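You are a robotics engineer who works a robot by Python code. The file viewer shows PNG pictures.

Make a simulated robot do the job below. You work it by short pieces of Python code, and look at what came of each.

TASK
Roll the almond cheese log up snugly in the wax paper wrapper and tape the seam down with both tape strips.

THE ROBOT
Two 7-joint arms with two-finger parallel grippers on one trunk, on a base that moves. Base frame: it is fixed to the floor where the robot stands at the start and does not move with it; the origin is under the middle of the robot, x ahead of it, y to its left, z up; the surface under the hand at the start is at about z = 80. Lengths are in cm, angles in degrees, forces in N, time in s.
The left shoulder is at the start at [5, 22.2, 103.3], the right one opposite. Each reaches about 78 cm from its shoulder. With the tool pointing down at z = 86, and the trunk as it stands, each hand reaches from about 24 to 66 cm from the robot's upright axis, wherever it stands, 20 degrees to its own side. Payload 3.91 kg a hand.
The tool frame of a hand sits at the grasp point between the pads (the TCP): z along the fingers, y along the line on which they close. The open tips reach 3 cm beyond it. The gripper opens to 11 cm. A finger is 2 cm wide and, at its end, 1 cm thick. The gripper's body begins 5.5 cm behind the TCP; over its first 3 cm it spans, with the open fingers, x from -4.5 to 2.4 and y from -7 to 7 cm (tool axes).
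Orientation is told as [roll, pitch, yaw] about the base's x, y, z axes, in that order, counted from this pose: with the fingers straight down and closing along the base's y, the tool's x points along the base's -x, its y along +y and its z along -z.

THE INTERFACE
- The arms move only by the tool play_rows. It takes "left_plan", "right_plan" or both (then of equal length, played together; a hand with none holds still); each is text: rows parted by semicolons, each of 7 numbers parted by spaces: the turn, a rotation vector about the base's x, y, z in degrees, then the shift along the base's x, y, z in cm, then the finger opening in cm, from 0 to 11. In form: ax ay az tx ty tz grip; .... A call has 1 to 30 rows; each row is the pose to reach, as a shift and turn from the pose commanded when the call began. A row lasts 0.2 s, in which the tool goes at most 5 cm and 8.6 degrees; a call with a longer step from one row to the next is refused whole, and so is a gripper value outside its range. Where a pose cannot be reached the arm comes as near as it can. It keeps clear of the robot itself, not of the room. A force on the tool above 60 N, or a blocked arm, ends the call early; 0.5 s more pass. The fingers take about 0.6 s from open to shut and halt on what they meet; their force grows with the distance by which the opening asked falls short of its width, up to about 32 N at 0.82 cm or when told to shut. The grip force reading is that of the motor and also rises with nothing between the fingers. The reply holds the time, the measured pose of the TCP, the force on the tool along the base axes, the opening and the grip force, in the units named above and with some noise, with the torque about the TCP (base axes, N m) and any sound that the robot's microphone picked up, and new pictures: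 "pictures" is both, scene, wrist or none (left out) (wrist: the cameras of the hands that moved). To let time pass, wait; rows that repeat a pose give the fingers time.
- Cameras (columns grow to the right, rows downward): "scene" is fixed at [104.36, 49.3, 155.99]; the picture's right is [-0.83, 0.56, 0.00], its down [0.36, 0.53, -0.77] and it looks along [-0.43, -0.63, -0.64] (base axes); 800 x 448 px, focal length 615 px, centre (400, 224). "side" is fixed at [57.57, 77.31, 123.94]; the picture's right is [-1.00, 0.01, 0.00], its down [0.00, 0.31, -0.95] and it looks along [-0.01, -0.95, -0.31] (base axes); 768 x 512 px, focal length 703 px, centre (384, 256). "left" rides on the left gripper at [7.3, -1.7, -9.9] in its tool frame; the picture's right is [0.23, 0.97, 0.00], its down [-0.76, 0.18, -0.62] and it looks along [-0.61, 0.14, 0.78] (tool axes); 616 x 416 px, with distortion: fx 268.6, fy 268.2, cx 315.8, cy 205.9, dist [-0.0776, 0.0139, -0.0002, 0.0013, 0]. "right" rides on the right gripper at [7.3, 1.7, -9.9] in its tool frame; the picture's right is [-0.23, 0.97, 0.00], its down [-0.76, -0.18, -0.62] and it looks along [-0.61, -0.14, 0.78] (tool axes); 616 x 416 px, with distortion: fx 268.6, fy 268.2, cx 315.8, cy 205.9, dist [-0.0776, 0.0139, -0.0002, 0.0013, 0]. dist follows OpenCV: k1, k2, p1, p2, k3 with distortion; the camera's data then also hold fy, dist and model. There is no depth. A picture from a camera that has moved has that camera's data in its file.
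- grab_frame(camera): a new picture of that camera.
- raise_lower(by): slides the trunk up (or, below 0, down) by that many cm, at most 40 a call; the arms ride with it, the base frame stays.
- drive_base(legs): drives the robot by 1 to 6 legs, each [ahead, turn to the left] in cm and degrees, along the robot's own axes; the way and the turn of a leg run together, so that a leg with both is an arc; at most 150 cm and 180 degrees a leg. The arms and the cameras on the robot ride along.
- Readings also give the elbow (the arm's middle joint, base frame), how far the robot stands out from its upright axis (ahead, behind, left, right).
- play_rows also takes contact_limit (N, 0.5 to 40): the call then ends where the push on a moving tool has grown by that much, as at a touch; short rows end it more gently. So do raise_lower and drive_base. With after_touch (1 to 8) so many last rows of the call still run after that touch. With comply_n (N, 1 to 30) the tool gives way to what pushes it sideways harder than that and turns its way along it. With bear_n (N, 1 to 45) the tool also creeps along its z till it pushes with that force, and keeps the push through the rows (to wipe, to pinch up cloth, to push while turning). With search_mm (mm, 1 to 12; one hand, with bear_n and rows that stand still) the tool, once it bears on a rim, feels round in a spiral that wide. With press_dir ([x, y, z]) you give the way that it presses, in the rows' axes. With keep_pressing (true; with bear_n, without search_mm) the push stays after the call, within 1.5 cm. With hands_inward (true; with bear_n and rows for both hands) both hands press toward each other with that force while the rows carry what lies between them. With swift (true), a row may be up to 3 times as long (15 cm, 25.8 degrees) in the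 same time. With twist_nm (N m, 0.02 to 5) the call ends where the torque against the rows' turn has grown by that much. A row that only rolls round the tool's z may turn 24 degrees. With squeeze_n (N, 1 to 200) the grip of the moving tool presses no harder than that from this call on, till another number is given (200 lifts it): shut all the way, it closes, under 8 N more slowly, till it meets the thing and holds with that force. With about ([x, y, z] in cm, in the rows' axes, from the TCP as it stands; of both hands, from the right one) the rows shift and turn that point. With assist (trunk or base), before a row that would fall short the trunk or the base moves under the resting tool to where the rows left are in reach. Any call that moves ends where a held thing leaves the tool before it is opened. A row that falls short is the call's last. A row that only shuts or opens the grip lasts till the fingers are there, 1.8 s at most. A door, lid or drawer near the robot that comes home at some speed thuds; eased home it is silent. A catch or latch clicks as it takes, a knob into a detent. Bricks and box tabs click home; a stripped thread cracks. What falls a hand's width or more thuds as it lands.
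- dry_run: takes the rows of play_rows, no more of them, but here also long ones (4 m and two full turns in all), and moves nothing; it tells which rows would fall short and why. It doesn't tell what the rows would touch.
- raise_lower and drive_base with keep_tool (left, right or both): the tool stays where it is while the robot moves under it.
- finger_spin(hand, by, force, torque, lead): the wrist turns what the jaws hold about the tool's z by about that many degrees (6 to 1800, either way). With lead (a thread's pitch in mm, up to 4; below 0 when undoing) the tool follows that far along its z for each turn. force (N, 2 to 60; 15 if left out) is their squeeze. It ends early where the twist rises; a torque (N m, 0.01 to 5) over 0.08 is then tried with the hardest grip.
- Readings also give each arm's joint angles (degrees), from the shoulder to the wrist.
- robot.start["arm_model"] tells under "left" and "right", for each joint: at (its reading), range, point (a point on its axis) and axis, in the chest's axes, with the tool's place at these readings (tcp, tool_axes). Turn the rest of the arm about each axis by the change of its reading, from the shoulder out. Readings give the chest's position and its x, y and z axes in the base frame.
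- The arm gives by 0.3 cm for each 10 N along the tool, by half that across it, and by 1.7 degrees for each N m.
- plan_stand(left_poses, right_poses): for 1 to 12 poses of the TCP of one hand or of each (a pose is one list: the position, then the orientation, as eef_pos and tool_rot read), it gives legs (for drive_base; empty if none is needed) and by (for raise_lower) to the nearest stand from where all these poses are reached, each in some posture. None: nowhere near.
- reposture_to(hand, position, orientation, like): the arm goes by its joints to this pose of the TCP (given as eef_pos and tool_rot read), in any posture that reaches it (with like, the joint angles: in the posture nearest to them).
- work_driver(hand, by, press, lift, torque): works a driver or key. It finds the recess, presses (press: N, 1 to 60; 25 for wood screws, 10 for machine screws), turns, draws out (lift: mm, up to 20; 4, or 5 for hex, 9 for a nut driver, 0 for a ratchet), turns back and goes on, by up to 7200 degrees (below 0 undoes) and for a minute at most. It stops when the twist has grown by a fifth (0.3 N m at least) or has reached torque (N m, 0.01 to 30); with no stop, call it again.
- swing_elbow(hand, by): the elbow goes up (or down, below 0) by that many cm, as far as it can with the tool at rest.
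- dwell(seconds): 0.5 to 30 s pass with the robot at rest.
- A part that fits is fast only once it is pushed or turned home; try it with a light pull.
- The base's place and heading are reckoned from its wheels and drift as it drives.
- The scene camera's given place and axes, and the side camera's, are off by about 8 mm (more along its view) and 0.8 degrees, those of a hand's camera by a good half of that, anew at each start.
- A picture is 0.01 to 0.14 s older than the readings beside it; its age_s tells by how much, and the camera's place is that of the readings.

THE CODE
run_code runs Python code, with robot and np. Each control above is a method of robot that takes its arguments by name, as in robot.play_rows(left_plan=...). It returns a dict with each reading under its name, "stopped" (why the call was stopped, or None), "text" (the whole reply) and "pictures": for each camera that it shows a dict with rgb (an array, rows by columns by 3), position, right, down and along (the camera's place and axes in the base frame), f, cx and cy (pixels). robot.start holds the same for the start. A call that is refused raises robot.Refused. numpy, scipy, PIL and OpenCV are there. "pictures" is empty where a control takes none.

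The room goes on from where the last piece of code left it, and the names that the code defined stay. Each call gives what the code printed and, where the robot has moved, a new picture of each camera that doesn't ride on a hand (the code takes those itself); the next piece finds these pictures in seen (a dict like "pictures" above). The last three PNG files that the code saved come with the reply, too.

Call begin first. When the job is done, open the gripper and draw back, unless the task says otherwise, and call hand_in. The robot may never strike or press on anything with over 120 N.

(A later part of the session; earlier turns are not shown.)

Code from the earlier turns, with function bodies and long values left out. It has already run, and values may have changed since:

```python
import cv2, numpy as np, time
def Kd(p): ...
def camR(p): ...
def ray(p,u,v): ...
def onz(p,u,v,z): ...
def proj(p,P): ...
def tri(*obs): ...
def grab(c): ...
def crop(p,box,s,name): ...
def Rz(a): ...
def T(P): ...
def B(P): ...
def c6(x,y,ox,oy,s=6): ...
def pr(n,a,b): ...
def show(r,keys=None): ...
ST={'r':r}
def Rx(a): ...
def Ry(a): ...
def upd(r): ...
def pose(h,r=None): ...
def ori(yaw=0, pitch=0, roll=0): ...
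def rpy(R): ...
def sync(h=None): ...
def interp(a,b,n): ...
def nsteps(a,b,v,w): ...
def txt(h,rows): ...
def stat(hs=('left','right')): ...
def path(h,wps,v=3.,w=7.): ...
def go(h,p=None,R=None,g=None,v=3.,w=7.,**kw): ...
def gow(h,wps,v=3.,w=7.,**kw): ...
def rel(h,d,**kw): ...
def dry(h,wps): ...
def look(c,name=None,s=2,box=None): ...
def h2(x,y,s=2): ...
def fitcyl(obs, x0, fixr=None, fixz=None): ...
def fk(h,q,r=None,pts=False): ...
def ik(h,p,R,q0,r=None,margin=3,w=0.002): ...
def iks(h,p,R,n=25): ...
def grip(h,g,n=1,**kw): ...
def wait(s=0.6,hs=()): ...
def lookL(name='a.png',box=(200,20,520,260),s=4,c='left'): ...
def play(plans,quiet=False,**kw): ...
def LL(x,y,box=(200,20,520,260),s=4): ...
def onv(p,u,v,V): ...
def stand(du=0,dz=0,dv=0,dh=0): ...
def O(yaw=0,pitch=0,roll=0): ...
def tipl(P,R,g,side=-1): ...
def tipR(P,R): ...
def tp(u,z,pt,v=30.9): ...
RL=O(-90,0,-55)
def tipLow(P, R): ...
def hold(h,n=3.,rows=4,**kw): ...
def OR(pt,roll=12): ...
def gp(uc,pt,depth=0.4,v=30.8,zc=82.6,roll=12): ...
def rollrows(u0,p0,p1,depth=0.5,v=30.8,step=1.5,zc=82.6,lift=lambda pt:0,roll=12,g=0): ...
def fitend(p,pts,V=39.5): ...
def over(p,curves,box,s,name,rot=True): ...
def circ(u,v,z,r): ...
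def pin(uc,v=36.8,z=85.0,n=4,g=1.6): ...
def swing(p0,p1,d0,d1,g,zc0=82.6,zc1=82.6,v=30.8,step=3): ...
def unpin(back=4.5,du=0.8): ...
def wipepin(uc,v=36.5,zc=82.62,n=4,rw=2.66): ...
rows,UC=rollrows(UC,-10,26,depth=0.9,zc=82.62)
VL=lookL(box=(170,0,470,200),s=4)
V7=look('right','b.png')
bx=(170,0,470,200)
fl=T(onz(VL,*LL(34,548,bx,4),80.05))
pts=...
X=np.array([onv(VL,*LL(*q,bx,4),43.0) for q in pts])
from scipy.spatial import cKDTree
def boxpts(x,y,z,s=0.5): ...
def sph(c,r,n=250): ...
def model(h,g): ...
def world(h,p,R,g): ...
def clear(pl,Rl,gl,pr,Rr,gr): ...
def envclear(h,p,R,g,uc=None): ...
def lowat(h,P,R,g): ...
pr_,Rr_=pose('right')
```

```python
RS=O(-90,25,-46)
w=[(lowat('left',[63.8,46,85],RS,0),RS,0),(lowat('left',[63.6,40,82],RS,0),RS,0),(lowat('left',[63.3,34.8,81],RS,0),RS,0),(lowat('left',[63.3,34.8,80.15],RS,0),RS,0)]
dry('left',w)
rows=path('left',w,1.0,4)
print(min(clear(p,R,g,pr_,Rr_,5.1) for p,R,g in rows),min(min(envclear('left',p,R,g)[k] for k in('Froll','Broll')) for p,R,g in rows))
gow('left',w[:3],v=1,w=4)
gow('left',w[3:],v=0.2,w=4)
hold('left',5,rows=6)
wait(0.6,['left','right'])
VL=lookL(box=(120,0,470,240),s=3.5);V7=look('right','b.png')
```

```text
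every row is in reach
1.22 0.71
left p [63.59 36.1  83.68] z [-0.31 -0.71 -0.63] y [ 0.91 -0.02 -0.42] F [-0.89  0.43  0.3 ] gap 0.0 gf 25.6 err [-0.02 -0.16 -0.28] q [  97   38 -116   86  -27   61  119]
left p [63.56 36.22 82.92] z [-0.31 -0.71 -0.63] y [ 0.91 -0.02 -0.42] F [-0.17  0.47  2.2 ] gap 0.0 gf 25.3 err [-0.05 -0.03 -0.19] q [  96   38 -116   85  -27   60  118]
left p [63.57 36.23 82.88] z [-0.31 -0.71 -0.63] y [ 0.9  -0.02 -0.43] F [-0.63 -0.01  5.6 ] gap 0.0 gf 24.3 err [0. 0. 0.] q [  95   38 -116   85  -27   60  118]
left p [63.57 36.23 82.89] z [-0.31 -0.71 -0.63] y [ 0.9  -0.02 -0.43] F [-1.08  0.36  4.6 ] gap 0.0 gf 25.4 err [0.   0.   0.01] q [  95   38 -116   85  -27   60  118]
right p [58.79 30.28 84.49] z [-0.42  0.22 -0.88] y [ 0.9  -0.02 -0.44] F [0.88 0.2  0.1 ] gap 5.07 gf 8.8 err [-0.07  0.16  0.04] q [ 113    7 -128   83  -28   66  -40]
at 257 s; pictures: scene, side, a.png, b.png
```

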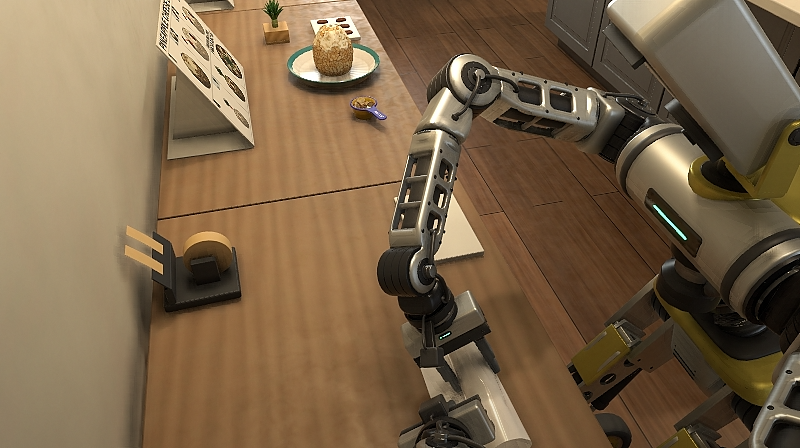

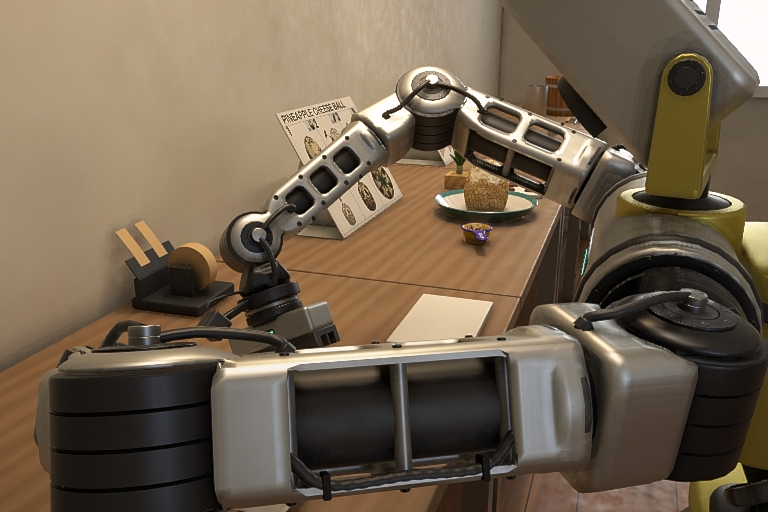

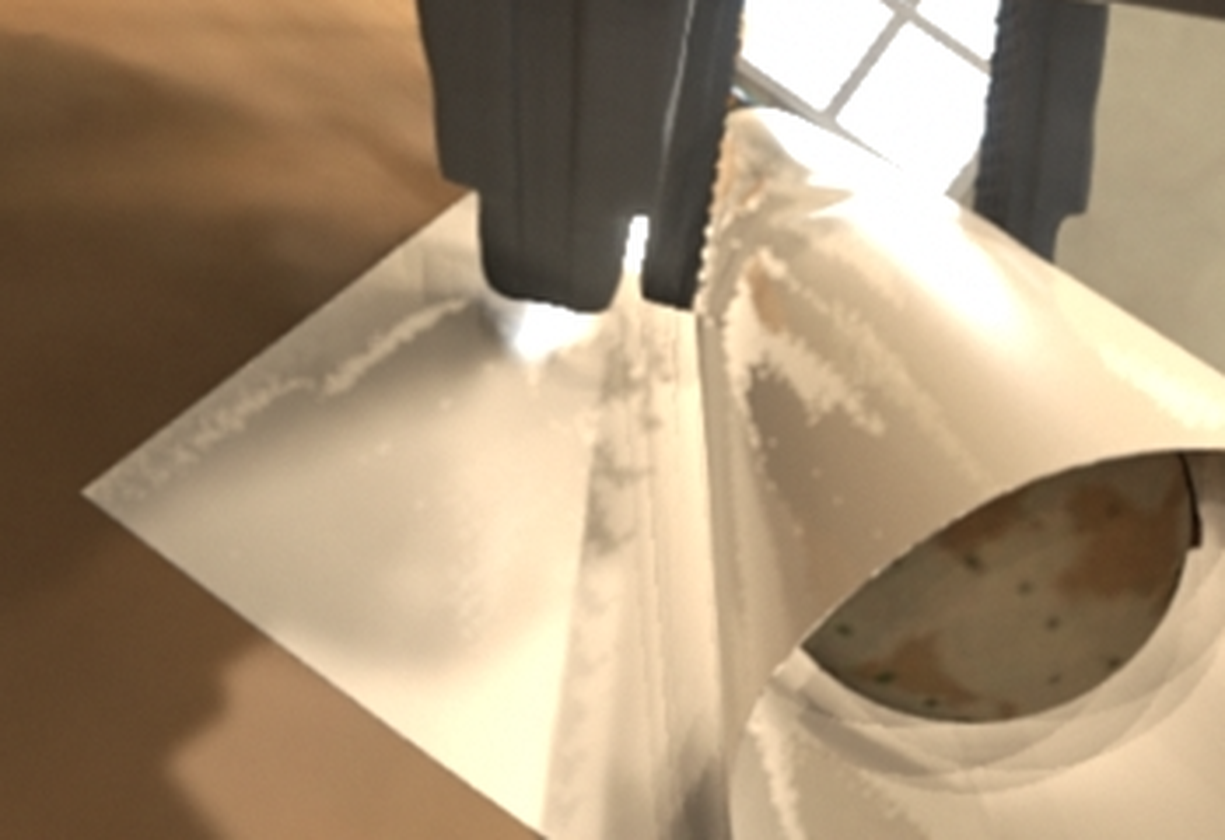

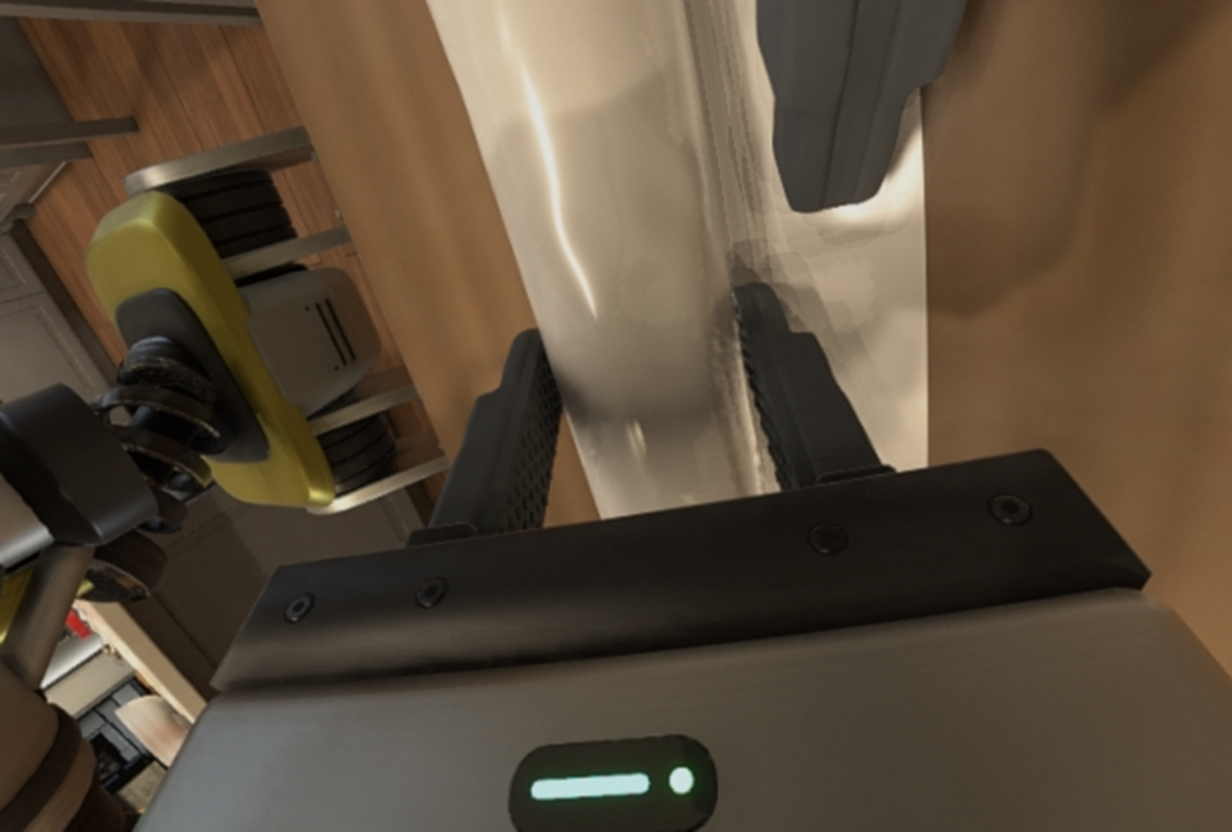

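```python
def F(h,s=1.0): return T(wait(s)[h+'_wrist_force'])
f0=F('right',2);l0=T(ST['r']['left_wrist_force']);print(f0,l0)
crop(grab('scene'),(400,300,580,448),5,'c.png')
tot=0
for i in range(5):
    rel('right',[-0.3,0.006,0],v=0.08,quiet=True);tot+=0.3
    f=F('right',1.5)-f0;l=T(ST['r']['left_wrist_force'])-l0
    print(round(tot,2),f,l,pose('right')[0],ST['r']['right_finger_gap'],pose('left')[0])
    if f[0]>2.2: break
UC-=tot
VL=lookL(box=(70,0,470,240),s=3);V7=look('right','b.png')
```

```text
[ 0.67 -0.4  -0.6 ] [-1.87  0.51  4.4 ]
0.3 [-0.49  0.78  1.1 ] [ 0.64 -0.31  0.5 ] [58.6  30.25 84.57] 5.04 [63.57 36.23 82.89]
0.6 [ 0.45 -0.37  0.9 ] [ 0.99 -0.4   0.7 ] [58.4  30.19 84.53] 5.04 [63.57 36.23 82.89]
0.9 [-0.33  0.94  1.2 ] [1.77 0.09 0.2 ] [57.95 30.1  84.54] 5.04 [63.57 36.23 82.89]
1.2 [0.93 0.96 1.5 ] [0.28 0.42 0.2 ] [57.7  30.24 84.54] 5.04 [63.55 36.21 82.89]
1.5 [1.86 0.12 0.9 ] [ 0.01 -0.95  1.  ] [57.48 30.29 84.45] 5.04 [63.65 36.27 83.05]
at 271 s; pictures: scene, side, c.png, a.png, b.png
```

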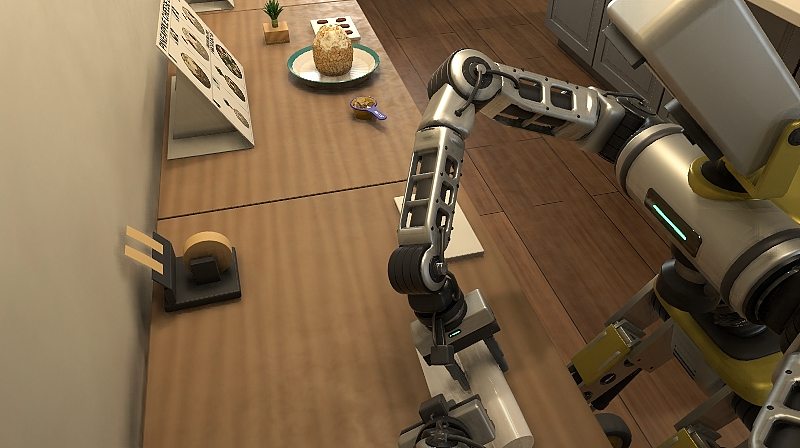

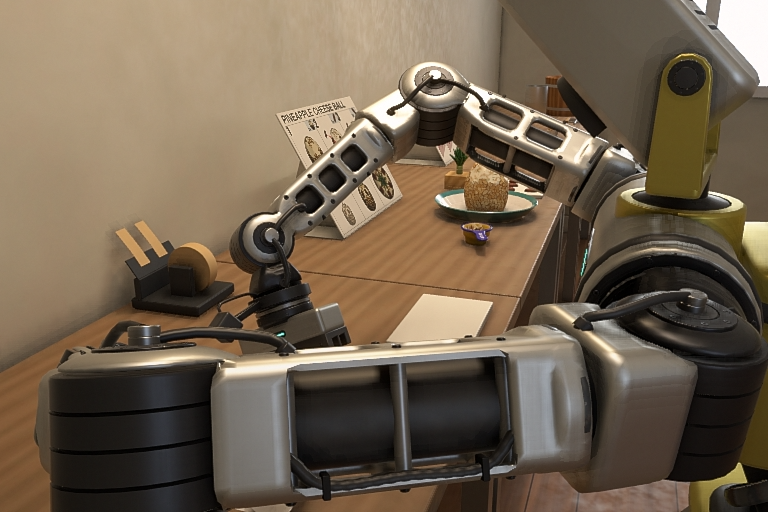

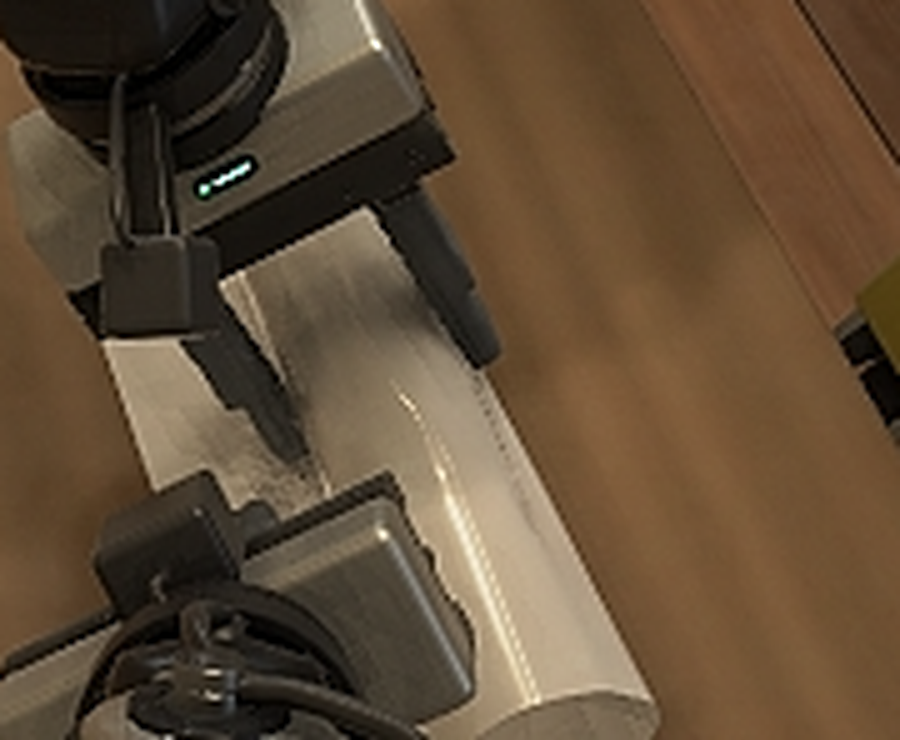

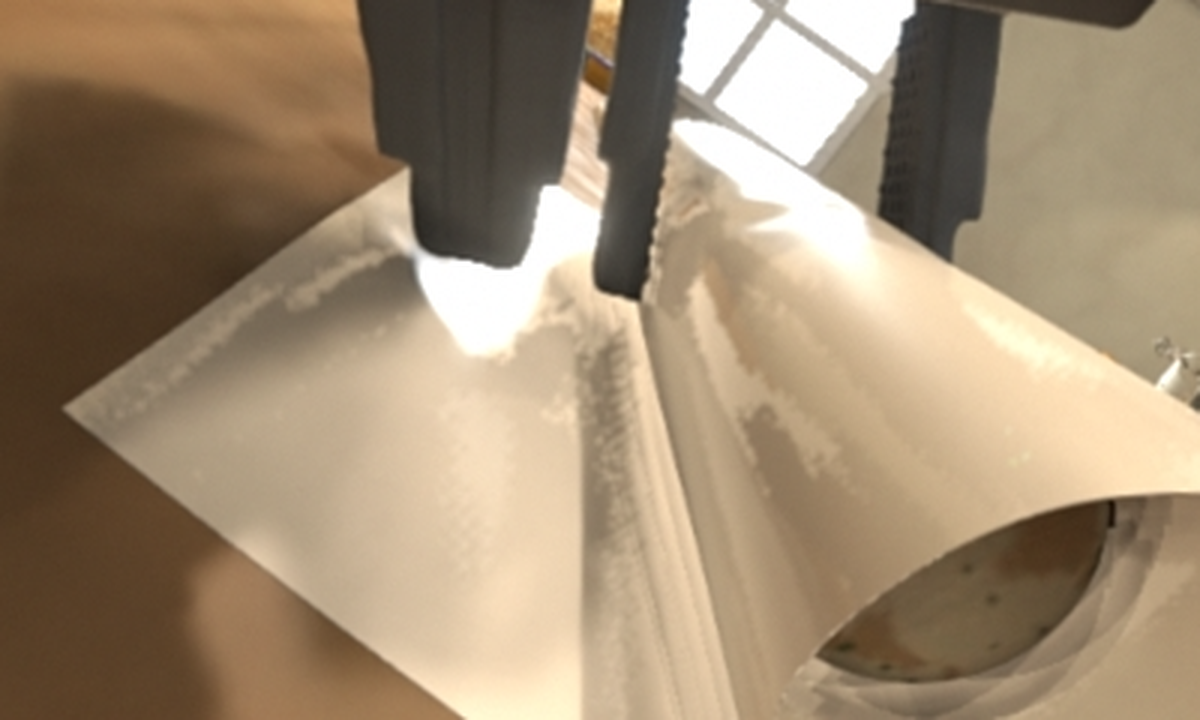

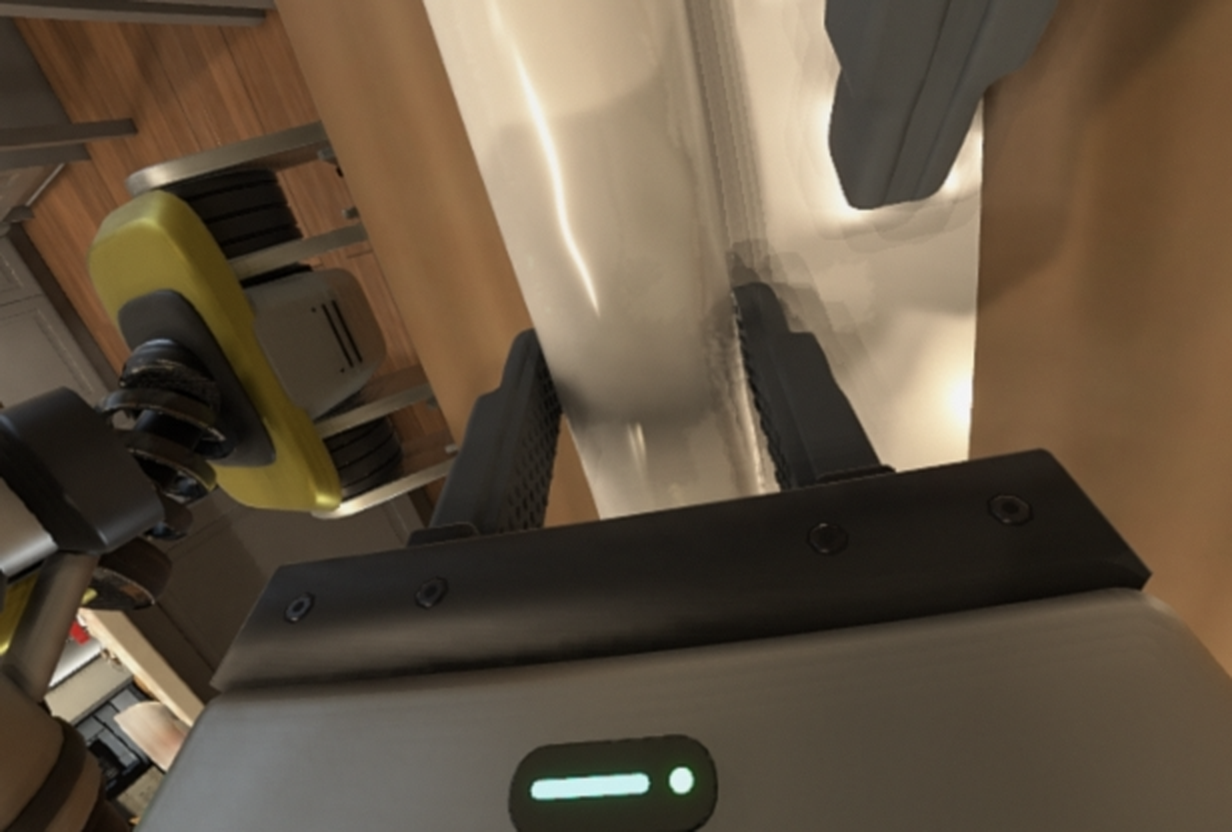

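```python
sync('left')
rel('left',[0,0,1.0],v=0.3)
gow('left',[(lowat('left',[63.6,40,82.5],RS,0),RS,0),(lowat('left',[63,46,86],RS,0),RS,0),(tipLow([57.4,43.5,87],RL),RL,1.6)],v=1,w=4)
wait(0.6,['left','right'])
VL=lookL(box=(170,0,470,200),s=4);V7=look('right','b.png')
print([T(onz(V7,*h2(*q),80.09)) for q in [(985,100),(977,280),(970,455)]])
```

```text
left p [63.58 36.2  83.77] z [-0.32 -0.71 -0.63] y [ 0.9  -0.02 -0.43] F [-0.5  -0.07  0.6 ] gap 0.0 gf 24.5 err [-0.07 -0.07 -0.28] q [  97   38 -115   86  -27   61  119]
left p [57.44 45.49 89.16] z [-0.01 -0.82 -0.58] y [ 1.   -0.01 -0.  ] F [0.12 0.25 0.  ] gap 1.61 gf 0.1 err [ 0.    0.11 -0.38] q [ 103   72 -112  115  -38   50  107]
left p [57.45 45.5  89.17] z [-0.02 -0.82 -0.58] y [ 1.   -0.02 -0.  ] F [ 0.25 -0.12 -0.9 ] gap 1.61 gf 0.0 err [ 0.01  0.11 -0.37] q [ 103   72 -112  115  -38   51  107]
right p [57.38 30.28 84.51] z [-0.42  0.22 -0.88] y [ 0.9  -0.02 -0.44] F [-0.14 -1.11  0.6 ] gap 5.04 gf 8.3 err [0.02 0.12 0.06] q [ 114    7 -128   87  -28   64  -38]
[array([64.32, 34.7 , 80.09]), array([64.18, 31.02, 80.09]), array([64.14, 26.33, 80.09])]
at 278 s; pictures: scene, side, a.png, b.png
```

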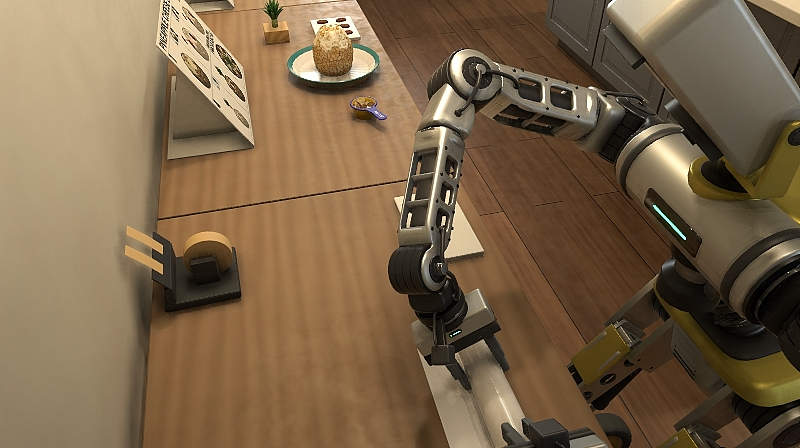

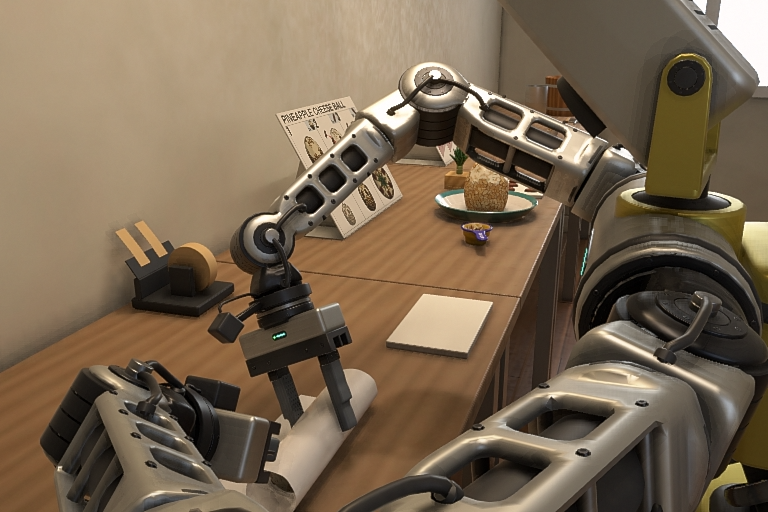

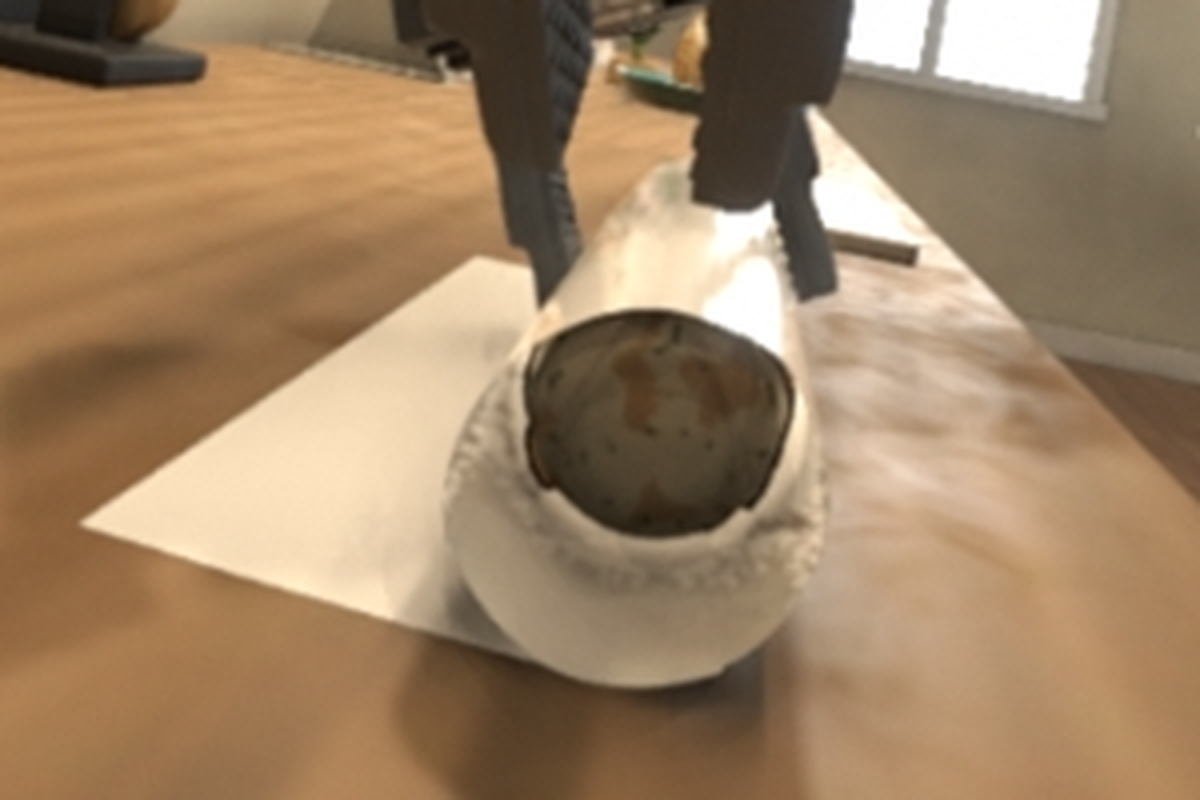

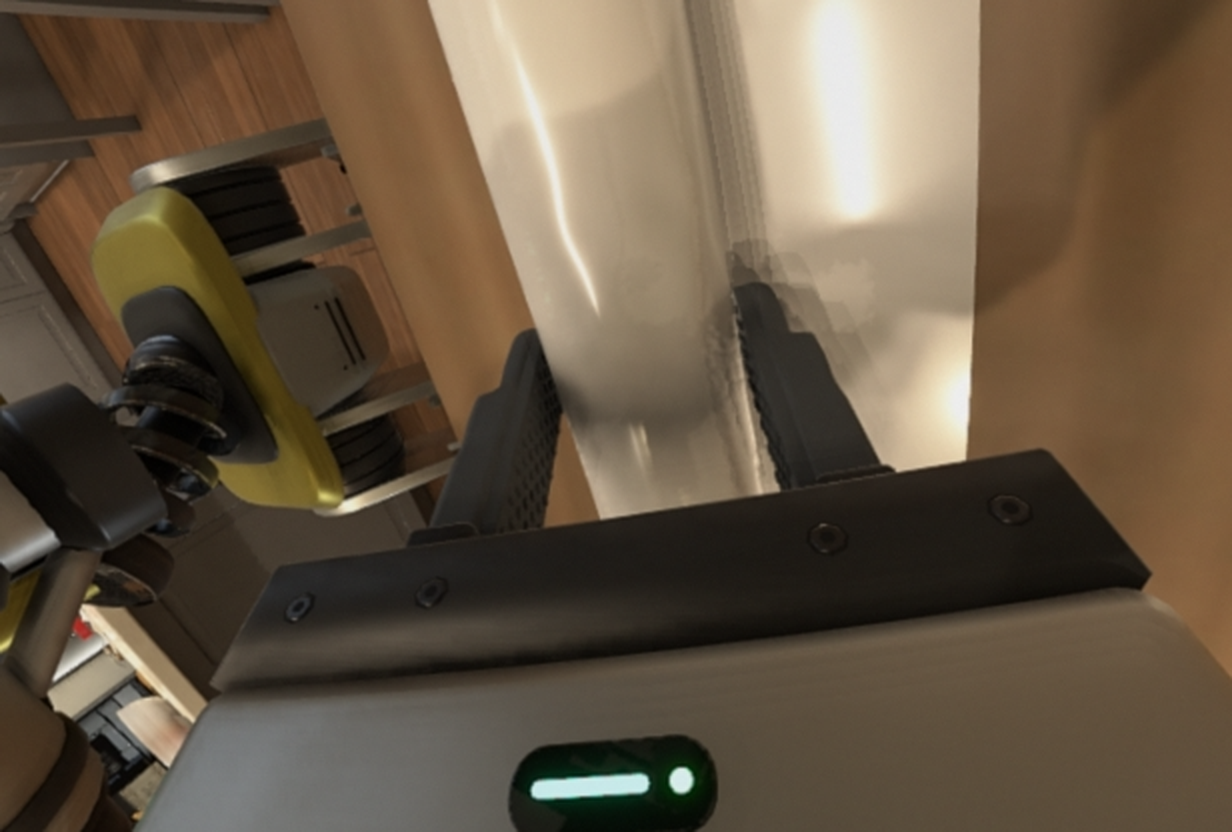

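```python
bx=(170,0,470,200)
print('log',fitend(VL,[LL(*q,bx,4) for q in [(530,400),(553,487),(620,530),(690,533),(745,500),(790,410)]],38.5))
print('far left',T(onz(VL,*LL(79,524,bx,4),80.05)),'edge',T(onz(VL,*LL(530,662,bx,4),80.05)))
pts=[(722,672),(650,688),(580,682),(520,650),(470,590),(446,520),(452,450),(485,390),(530,347),(590,316),(650,309),(720,322),(780,358),(815,420),(827,490),(818,560),(785,625),(722,675)]
X=np.array([onv(VL,*LL(*q,bx,4),43.0) for q in pts]);print(X[:,[0,2]].T); print(np.linalg.norm(np.diff(X,axis=0),axis=1).sum(), fitend(VL,[LL(*q,bx,4) for q in pts],43.0))
over(VL,[(circ(56.25,38.5,82.4,2.35),'red'),(circ(56.3,43.0,82.5,2.55),'blue')],(200,0,440,190),5,'a.png')
crop(grab('side'),(230,330,420,512),5,'b.png')
```

```text
log [56.1  82.44  2.31]
far left [64.12 42.66 80.05] edge [57.05 42.9  80.05]
[[54.47 55.37 56.32 57.21 58.05 58.57 58.67 58.38 57.87 57.14 56.36 55.41 54.53 53.92 53.59 53.52 53.78 54.46]
 [80.64 80.18 80.02 80.24 80.89 81.76 82.74 83.67 84.39 84.99 85.26 85.29 84.99 84.27 83.39 82.44 81.47 80.6 ]]
16.409131629933338 [56.05 82.67  2.62]
at 278 s; pictures: a.png, b.png
```

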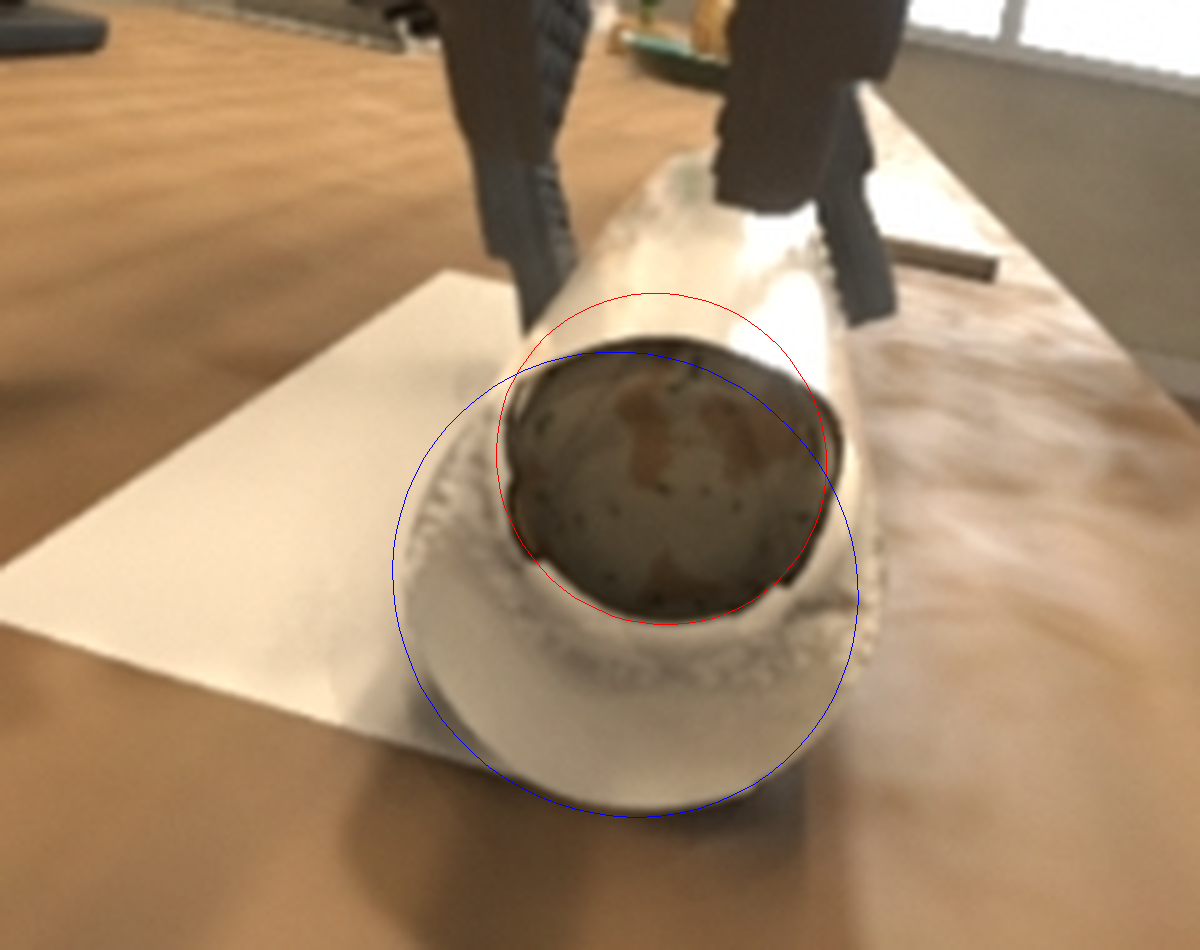

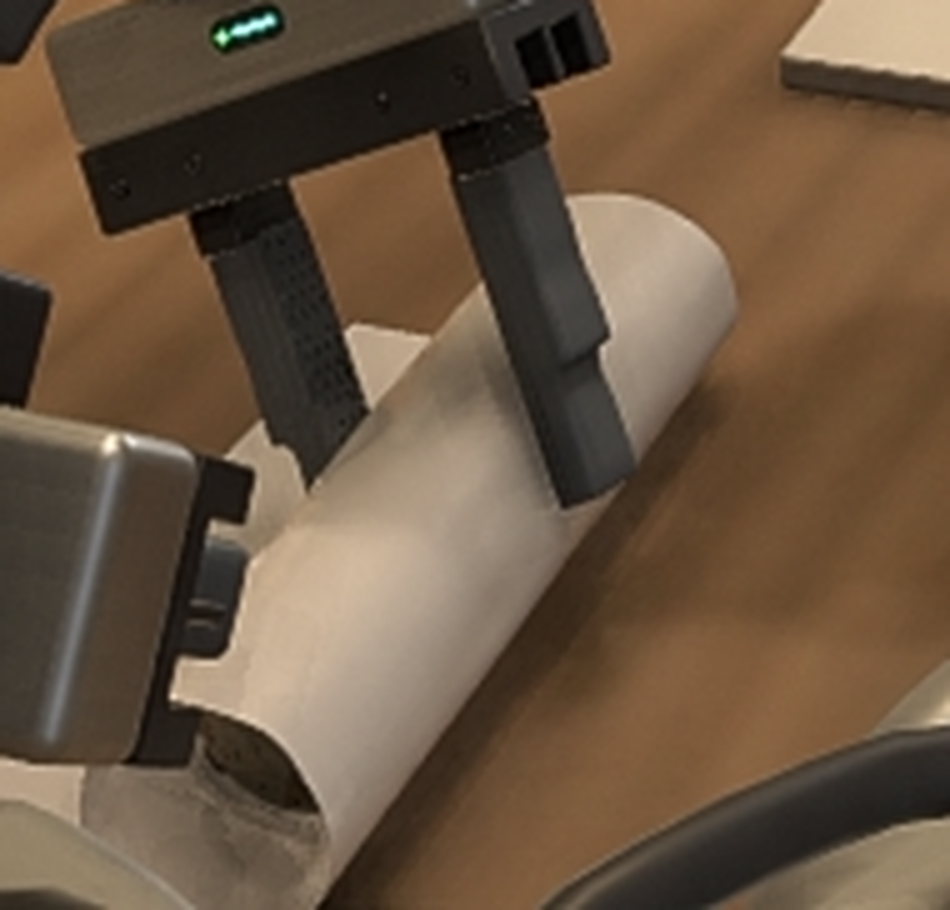

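```python
UC=56.55
play({'right':swing(26,23,0.9,0.3,6.4,82.62,82.75,step=0.75)})
play({'right':swing(23,5,0.3,0.3,6.4,82.75,82.75,step=3)})
wait(1)
lookL('c.png',box=(170,0,470,200),s=4)
wait(5,['right'])
VL=lookL(box=(170,0,470,200),s=4);V7=look('right','b.png')
```

```text
right p [57.52 30.37 85.21] z [-0.38  0.22 -0.9 ] y [ 0.92 -0.02 -0.39] F [-0.6   0.21  0.1 ] gap 6.47 gf 0.1 err [-0.05  0.21  0.03] q [ 116    7 -128   88  -29   62  -37]
right p [56.84 30.24 85.47] z [-0.08  0.21 -0.97] y [ 1.   -0.02 -0.09] F [ 0.64 -0.31 -0.2 ] gap 6.47 gf 0.0 err [0.07 0.06 0.1 ] q [ 129    5 -133  104  -38   42  -28]
right p [56.83 30.21 85.47] z [-0.08  0.21 -0.97] y [ 1.   -0.02 -0.09] F [-0.15 -0.48 -1.2 ] gap 6.47 gf 0.0 err [0.06 0.04 0.1 ] q [ 129    5 -133  104  -38   42  -28]
at 286 s; pictures: scene, side, c.png, a.png, b.png
```

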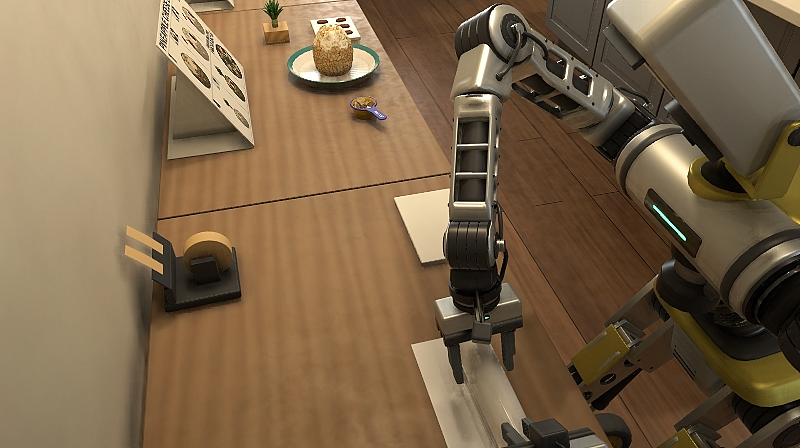

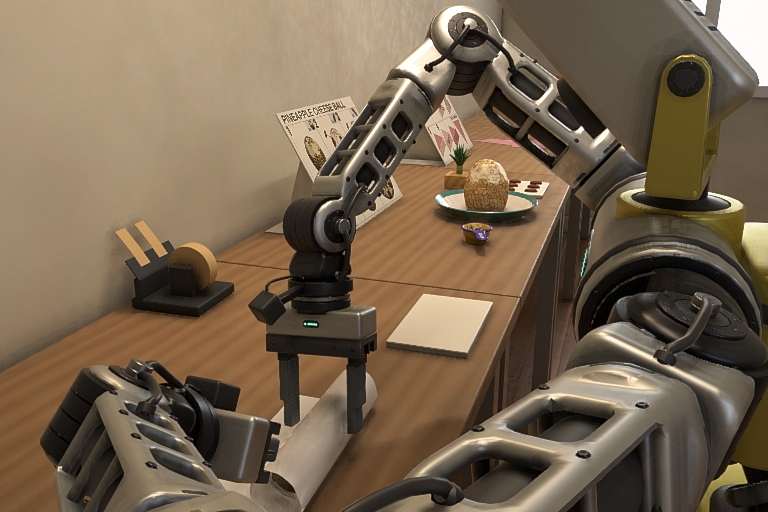

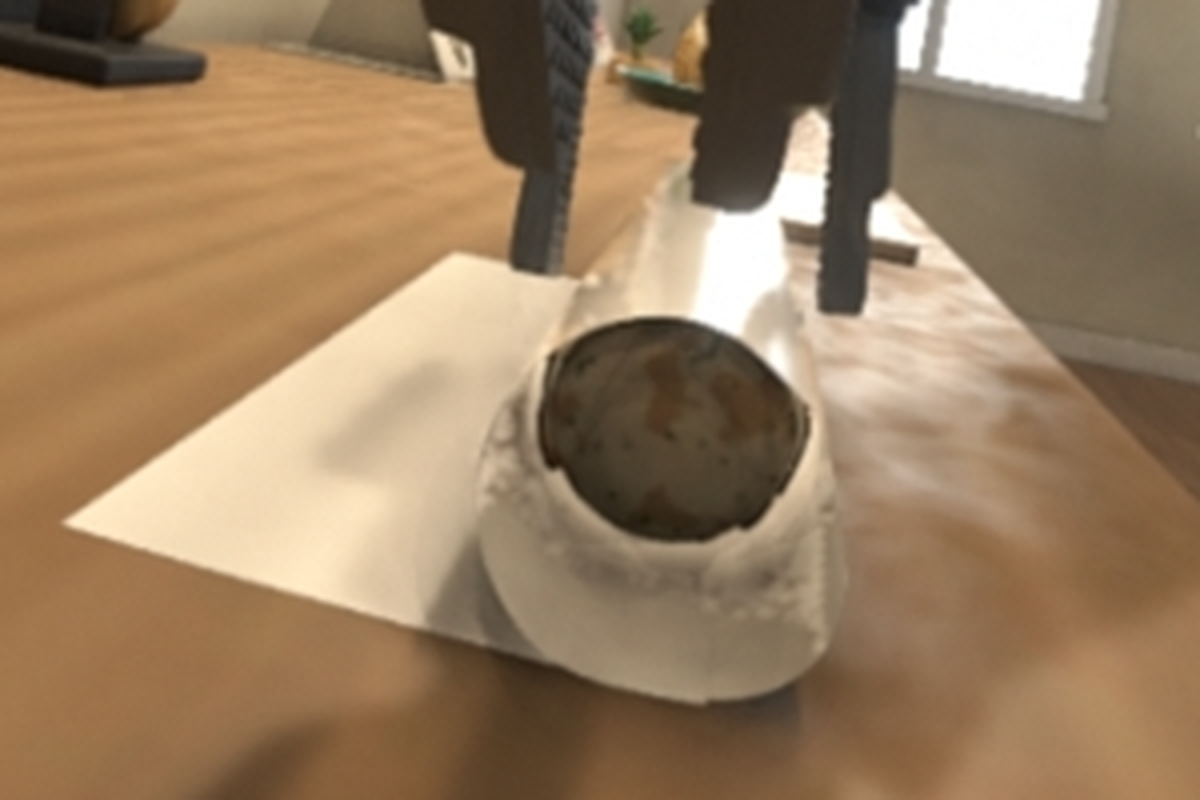

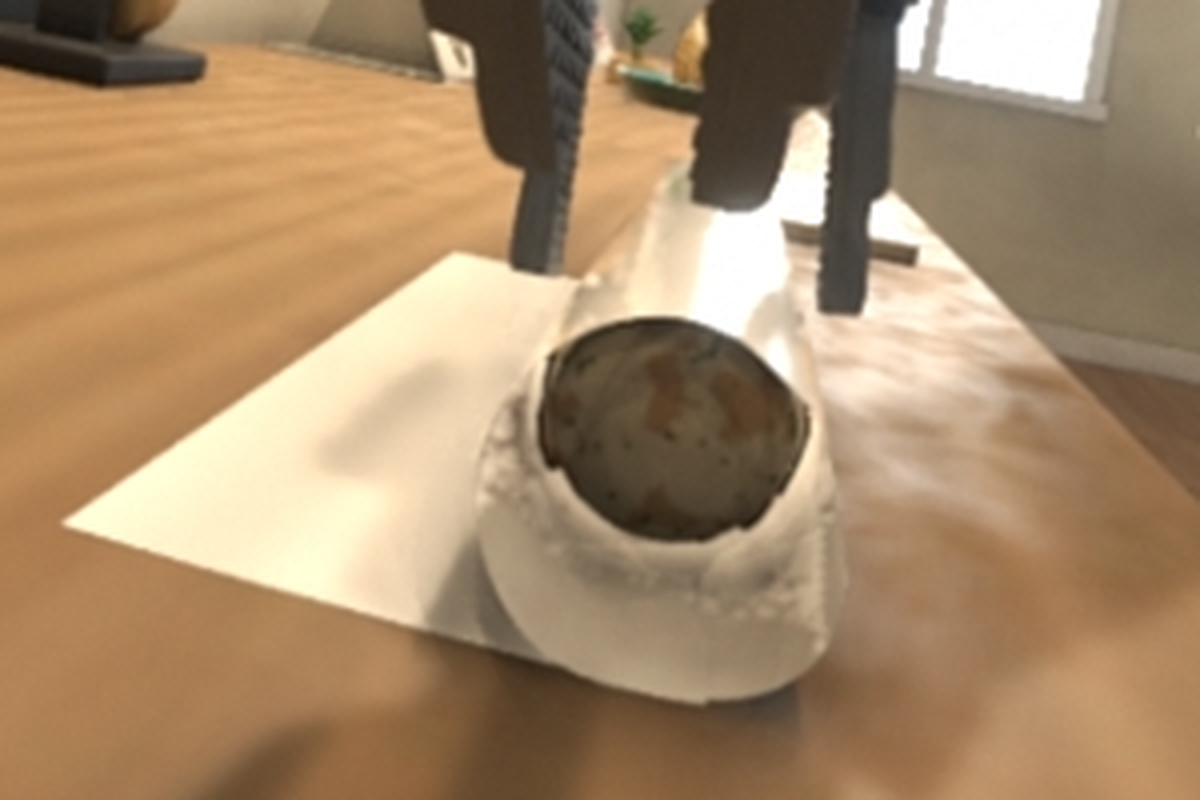

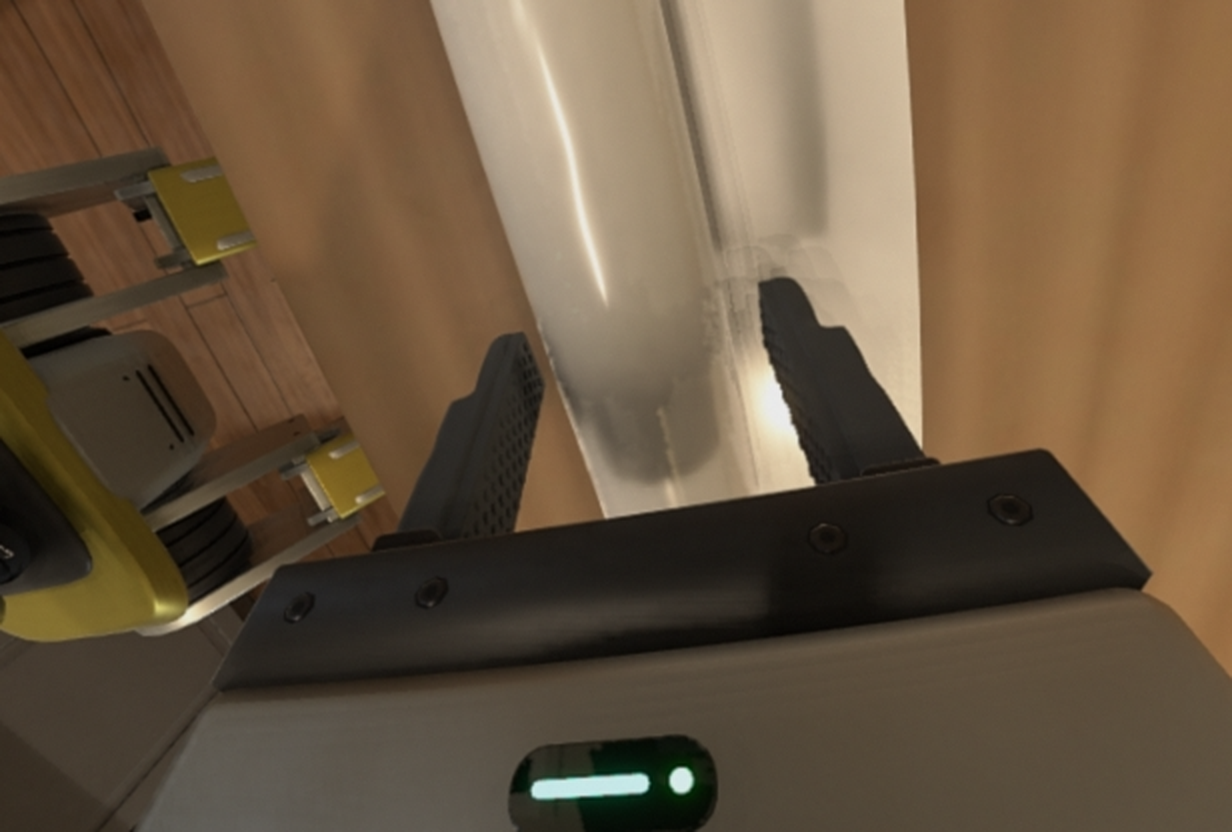

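```python
print('log',fitend(VL,[LL(*q,bx,4) for q in [(540,420),(560,470),(630,532),(700,541),(760,515),(808,420)]],38.5))
print('far left',T(onz(VL,*LL(62,524,bx,4),80.05)),'corner',T(onz(VL,*LL(705,703,bx,4),80.1)))
UC=56.2
play({'right':swing(5,-12,0.3,0.9,6.4,82.75,82.62,step=3)})
grip('right',5.8);grip('right',0,squeeze_n=10)
wait(0.6,['right'])
rows,UC=rollrows(UC,-12,18,depth=0.9,zc=82.64)
play({'right':rows})
wait(0.6,['right']);print(UC)
lookL('c.png',box=(170,0,470,200),s=4)
grip('right',6.4,3)
wait(2,['right'])
VL=lookL(box=(170,0,470,200),s=4);V7=look('right','b.png')
```

```text
log [55.79 82.48  2.37]
far left [64.32 42.79 80.05] corner [54.6 42.9 80.1]
right p [55.84 30.28 84.68] z [ 0.21  0.2  -0.96] y [ 0.98 -0.02  0.21] F [-0.89  0.11 -0.1 ] gap 6.47 gf 0.0 err [0.08 0.09 0.07] q [ 144   -9 -142  118  -49   16  -10]
right p [55.86 30.26 84.7 ] z [ 0.21  0.2  -0.96] y [ 0.98 -0.03  0.21] F [ 0.76 -0.05  0.2 ] gap 5.74 gf 0.0 err [0.09 0.08 0.09] q [ 144   -9 -142  118  -49   16  -10]
right p [55.86 30.27 84.7 ] z [ 0.21  0.2  -0.96] y [ 0.98 -0.03  0.21] F [1.04 0.36 0.6 ] gap 5.04 gf 9.3 err [0.1  0.09 0.09] q [ 144   -9 -142  118  -49   16  -10]
right p [55.87 30.27 84.7 ] z [ 0.21  0.2  -0.96] y [ 0.98 -0.03  0.21] F [-0.28 -0.42 -0.1 ] gap 5.04 gf 9.9 err [0.1  0.08 0.09] q [ 144   -9 -142  118  -49   16  -10]
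right p [58.15 30.21 84.64] z [-0.3   0.22 -0.93] y [ 0.95 -0.02 -0.31] F [-0.03 -0.22  0.2 ] gap 5.04 gf 9.1 err [-0.02  0.07  0.07] q [ 118    7 -129   91  -33   57  -36]
right p [58.13 30.22 84.65] z [-0.3   0.22 -0.93] y [ 0.95 -0.02 -0.31] F [ 1.09 -0.68  0.9 ] gap 5.04 gf 9.2 err [-0.05  0.09  0.08] q [ 118    7 -129   91  -33   57  -36]
57.56135681655558
right p [58.13 30.23 84.65] z [-0.3   0.22 -0.93] y [ 0.95 -0.02 -0.31] F [-0.07  0.19  0.6 ] gap 6.34 gf 0.1 err [-0.05  0.1   0.08] q [ 118    7 -129   91  -33   57  -36]
right p [58.13 30.22 84.65] z [-0.3   0.22 -0.93] y [ 0.95 -0.02 -0.31] F [-0.24 -1.14  0.  ] gap 6.34 gf 0.1 err [-0.05  0.09  0.08] q [ 118    7 -129   91  -33   57  -36]
at 298 s; pictures: scene, side, c.png, a.png, b.png
```

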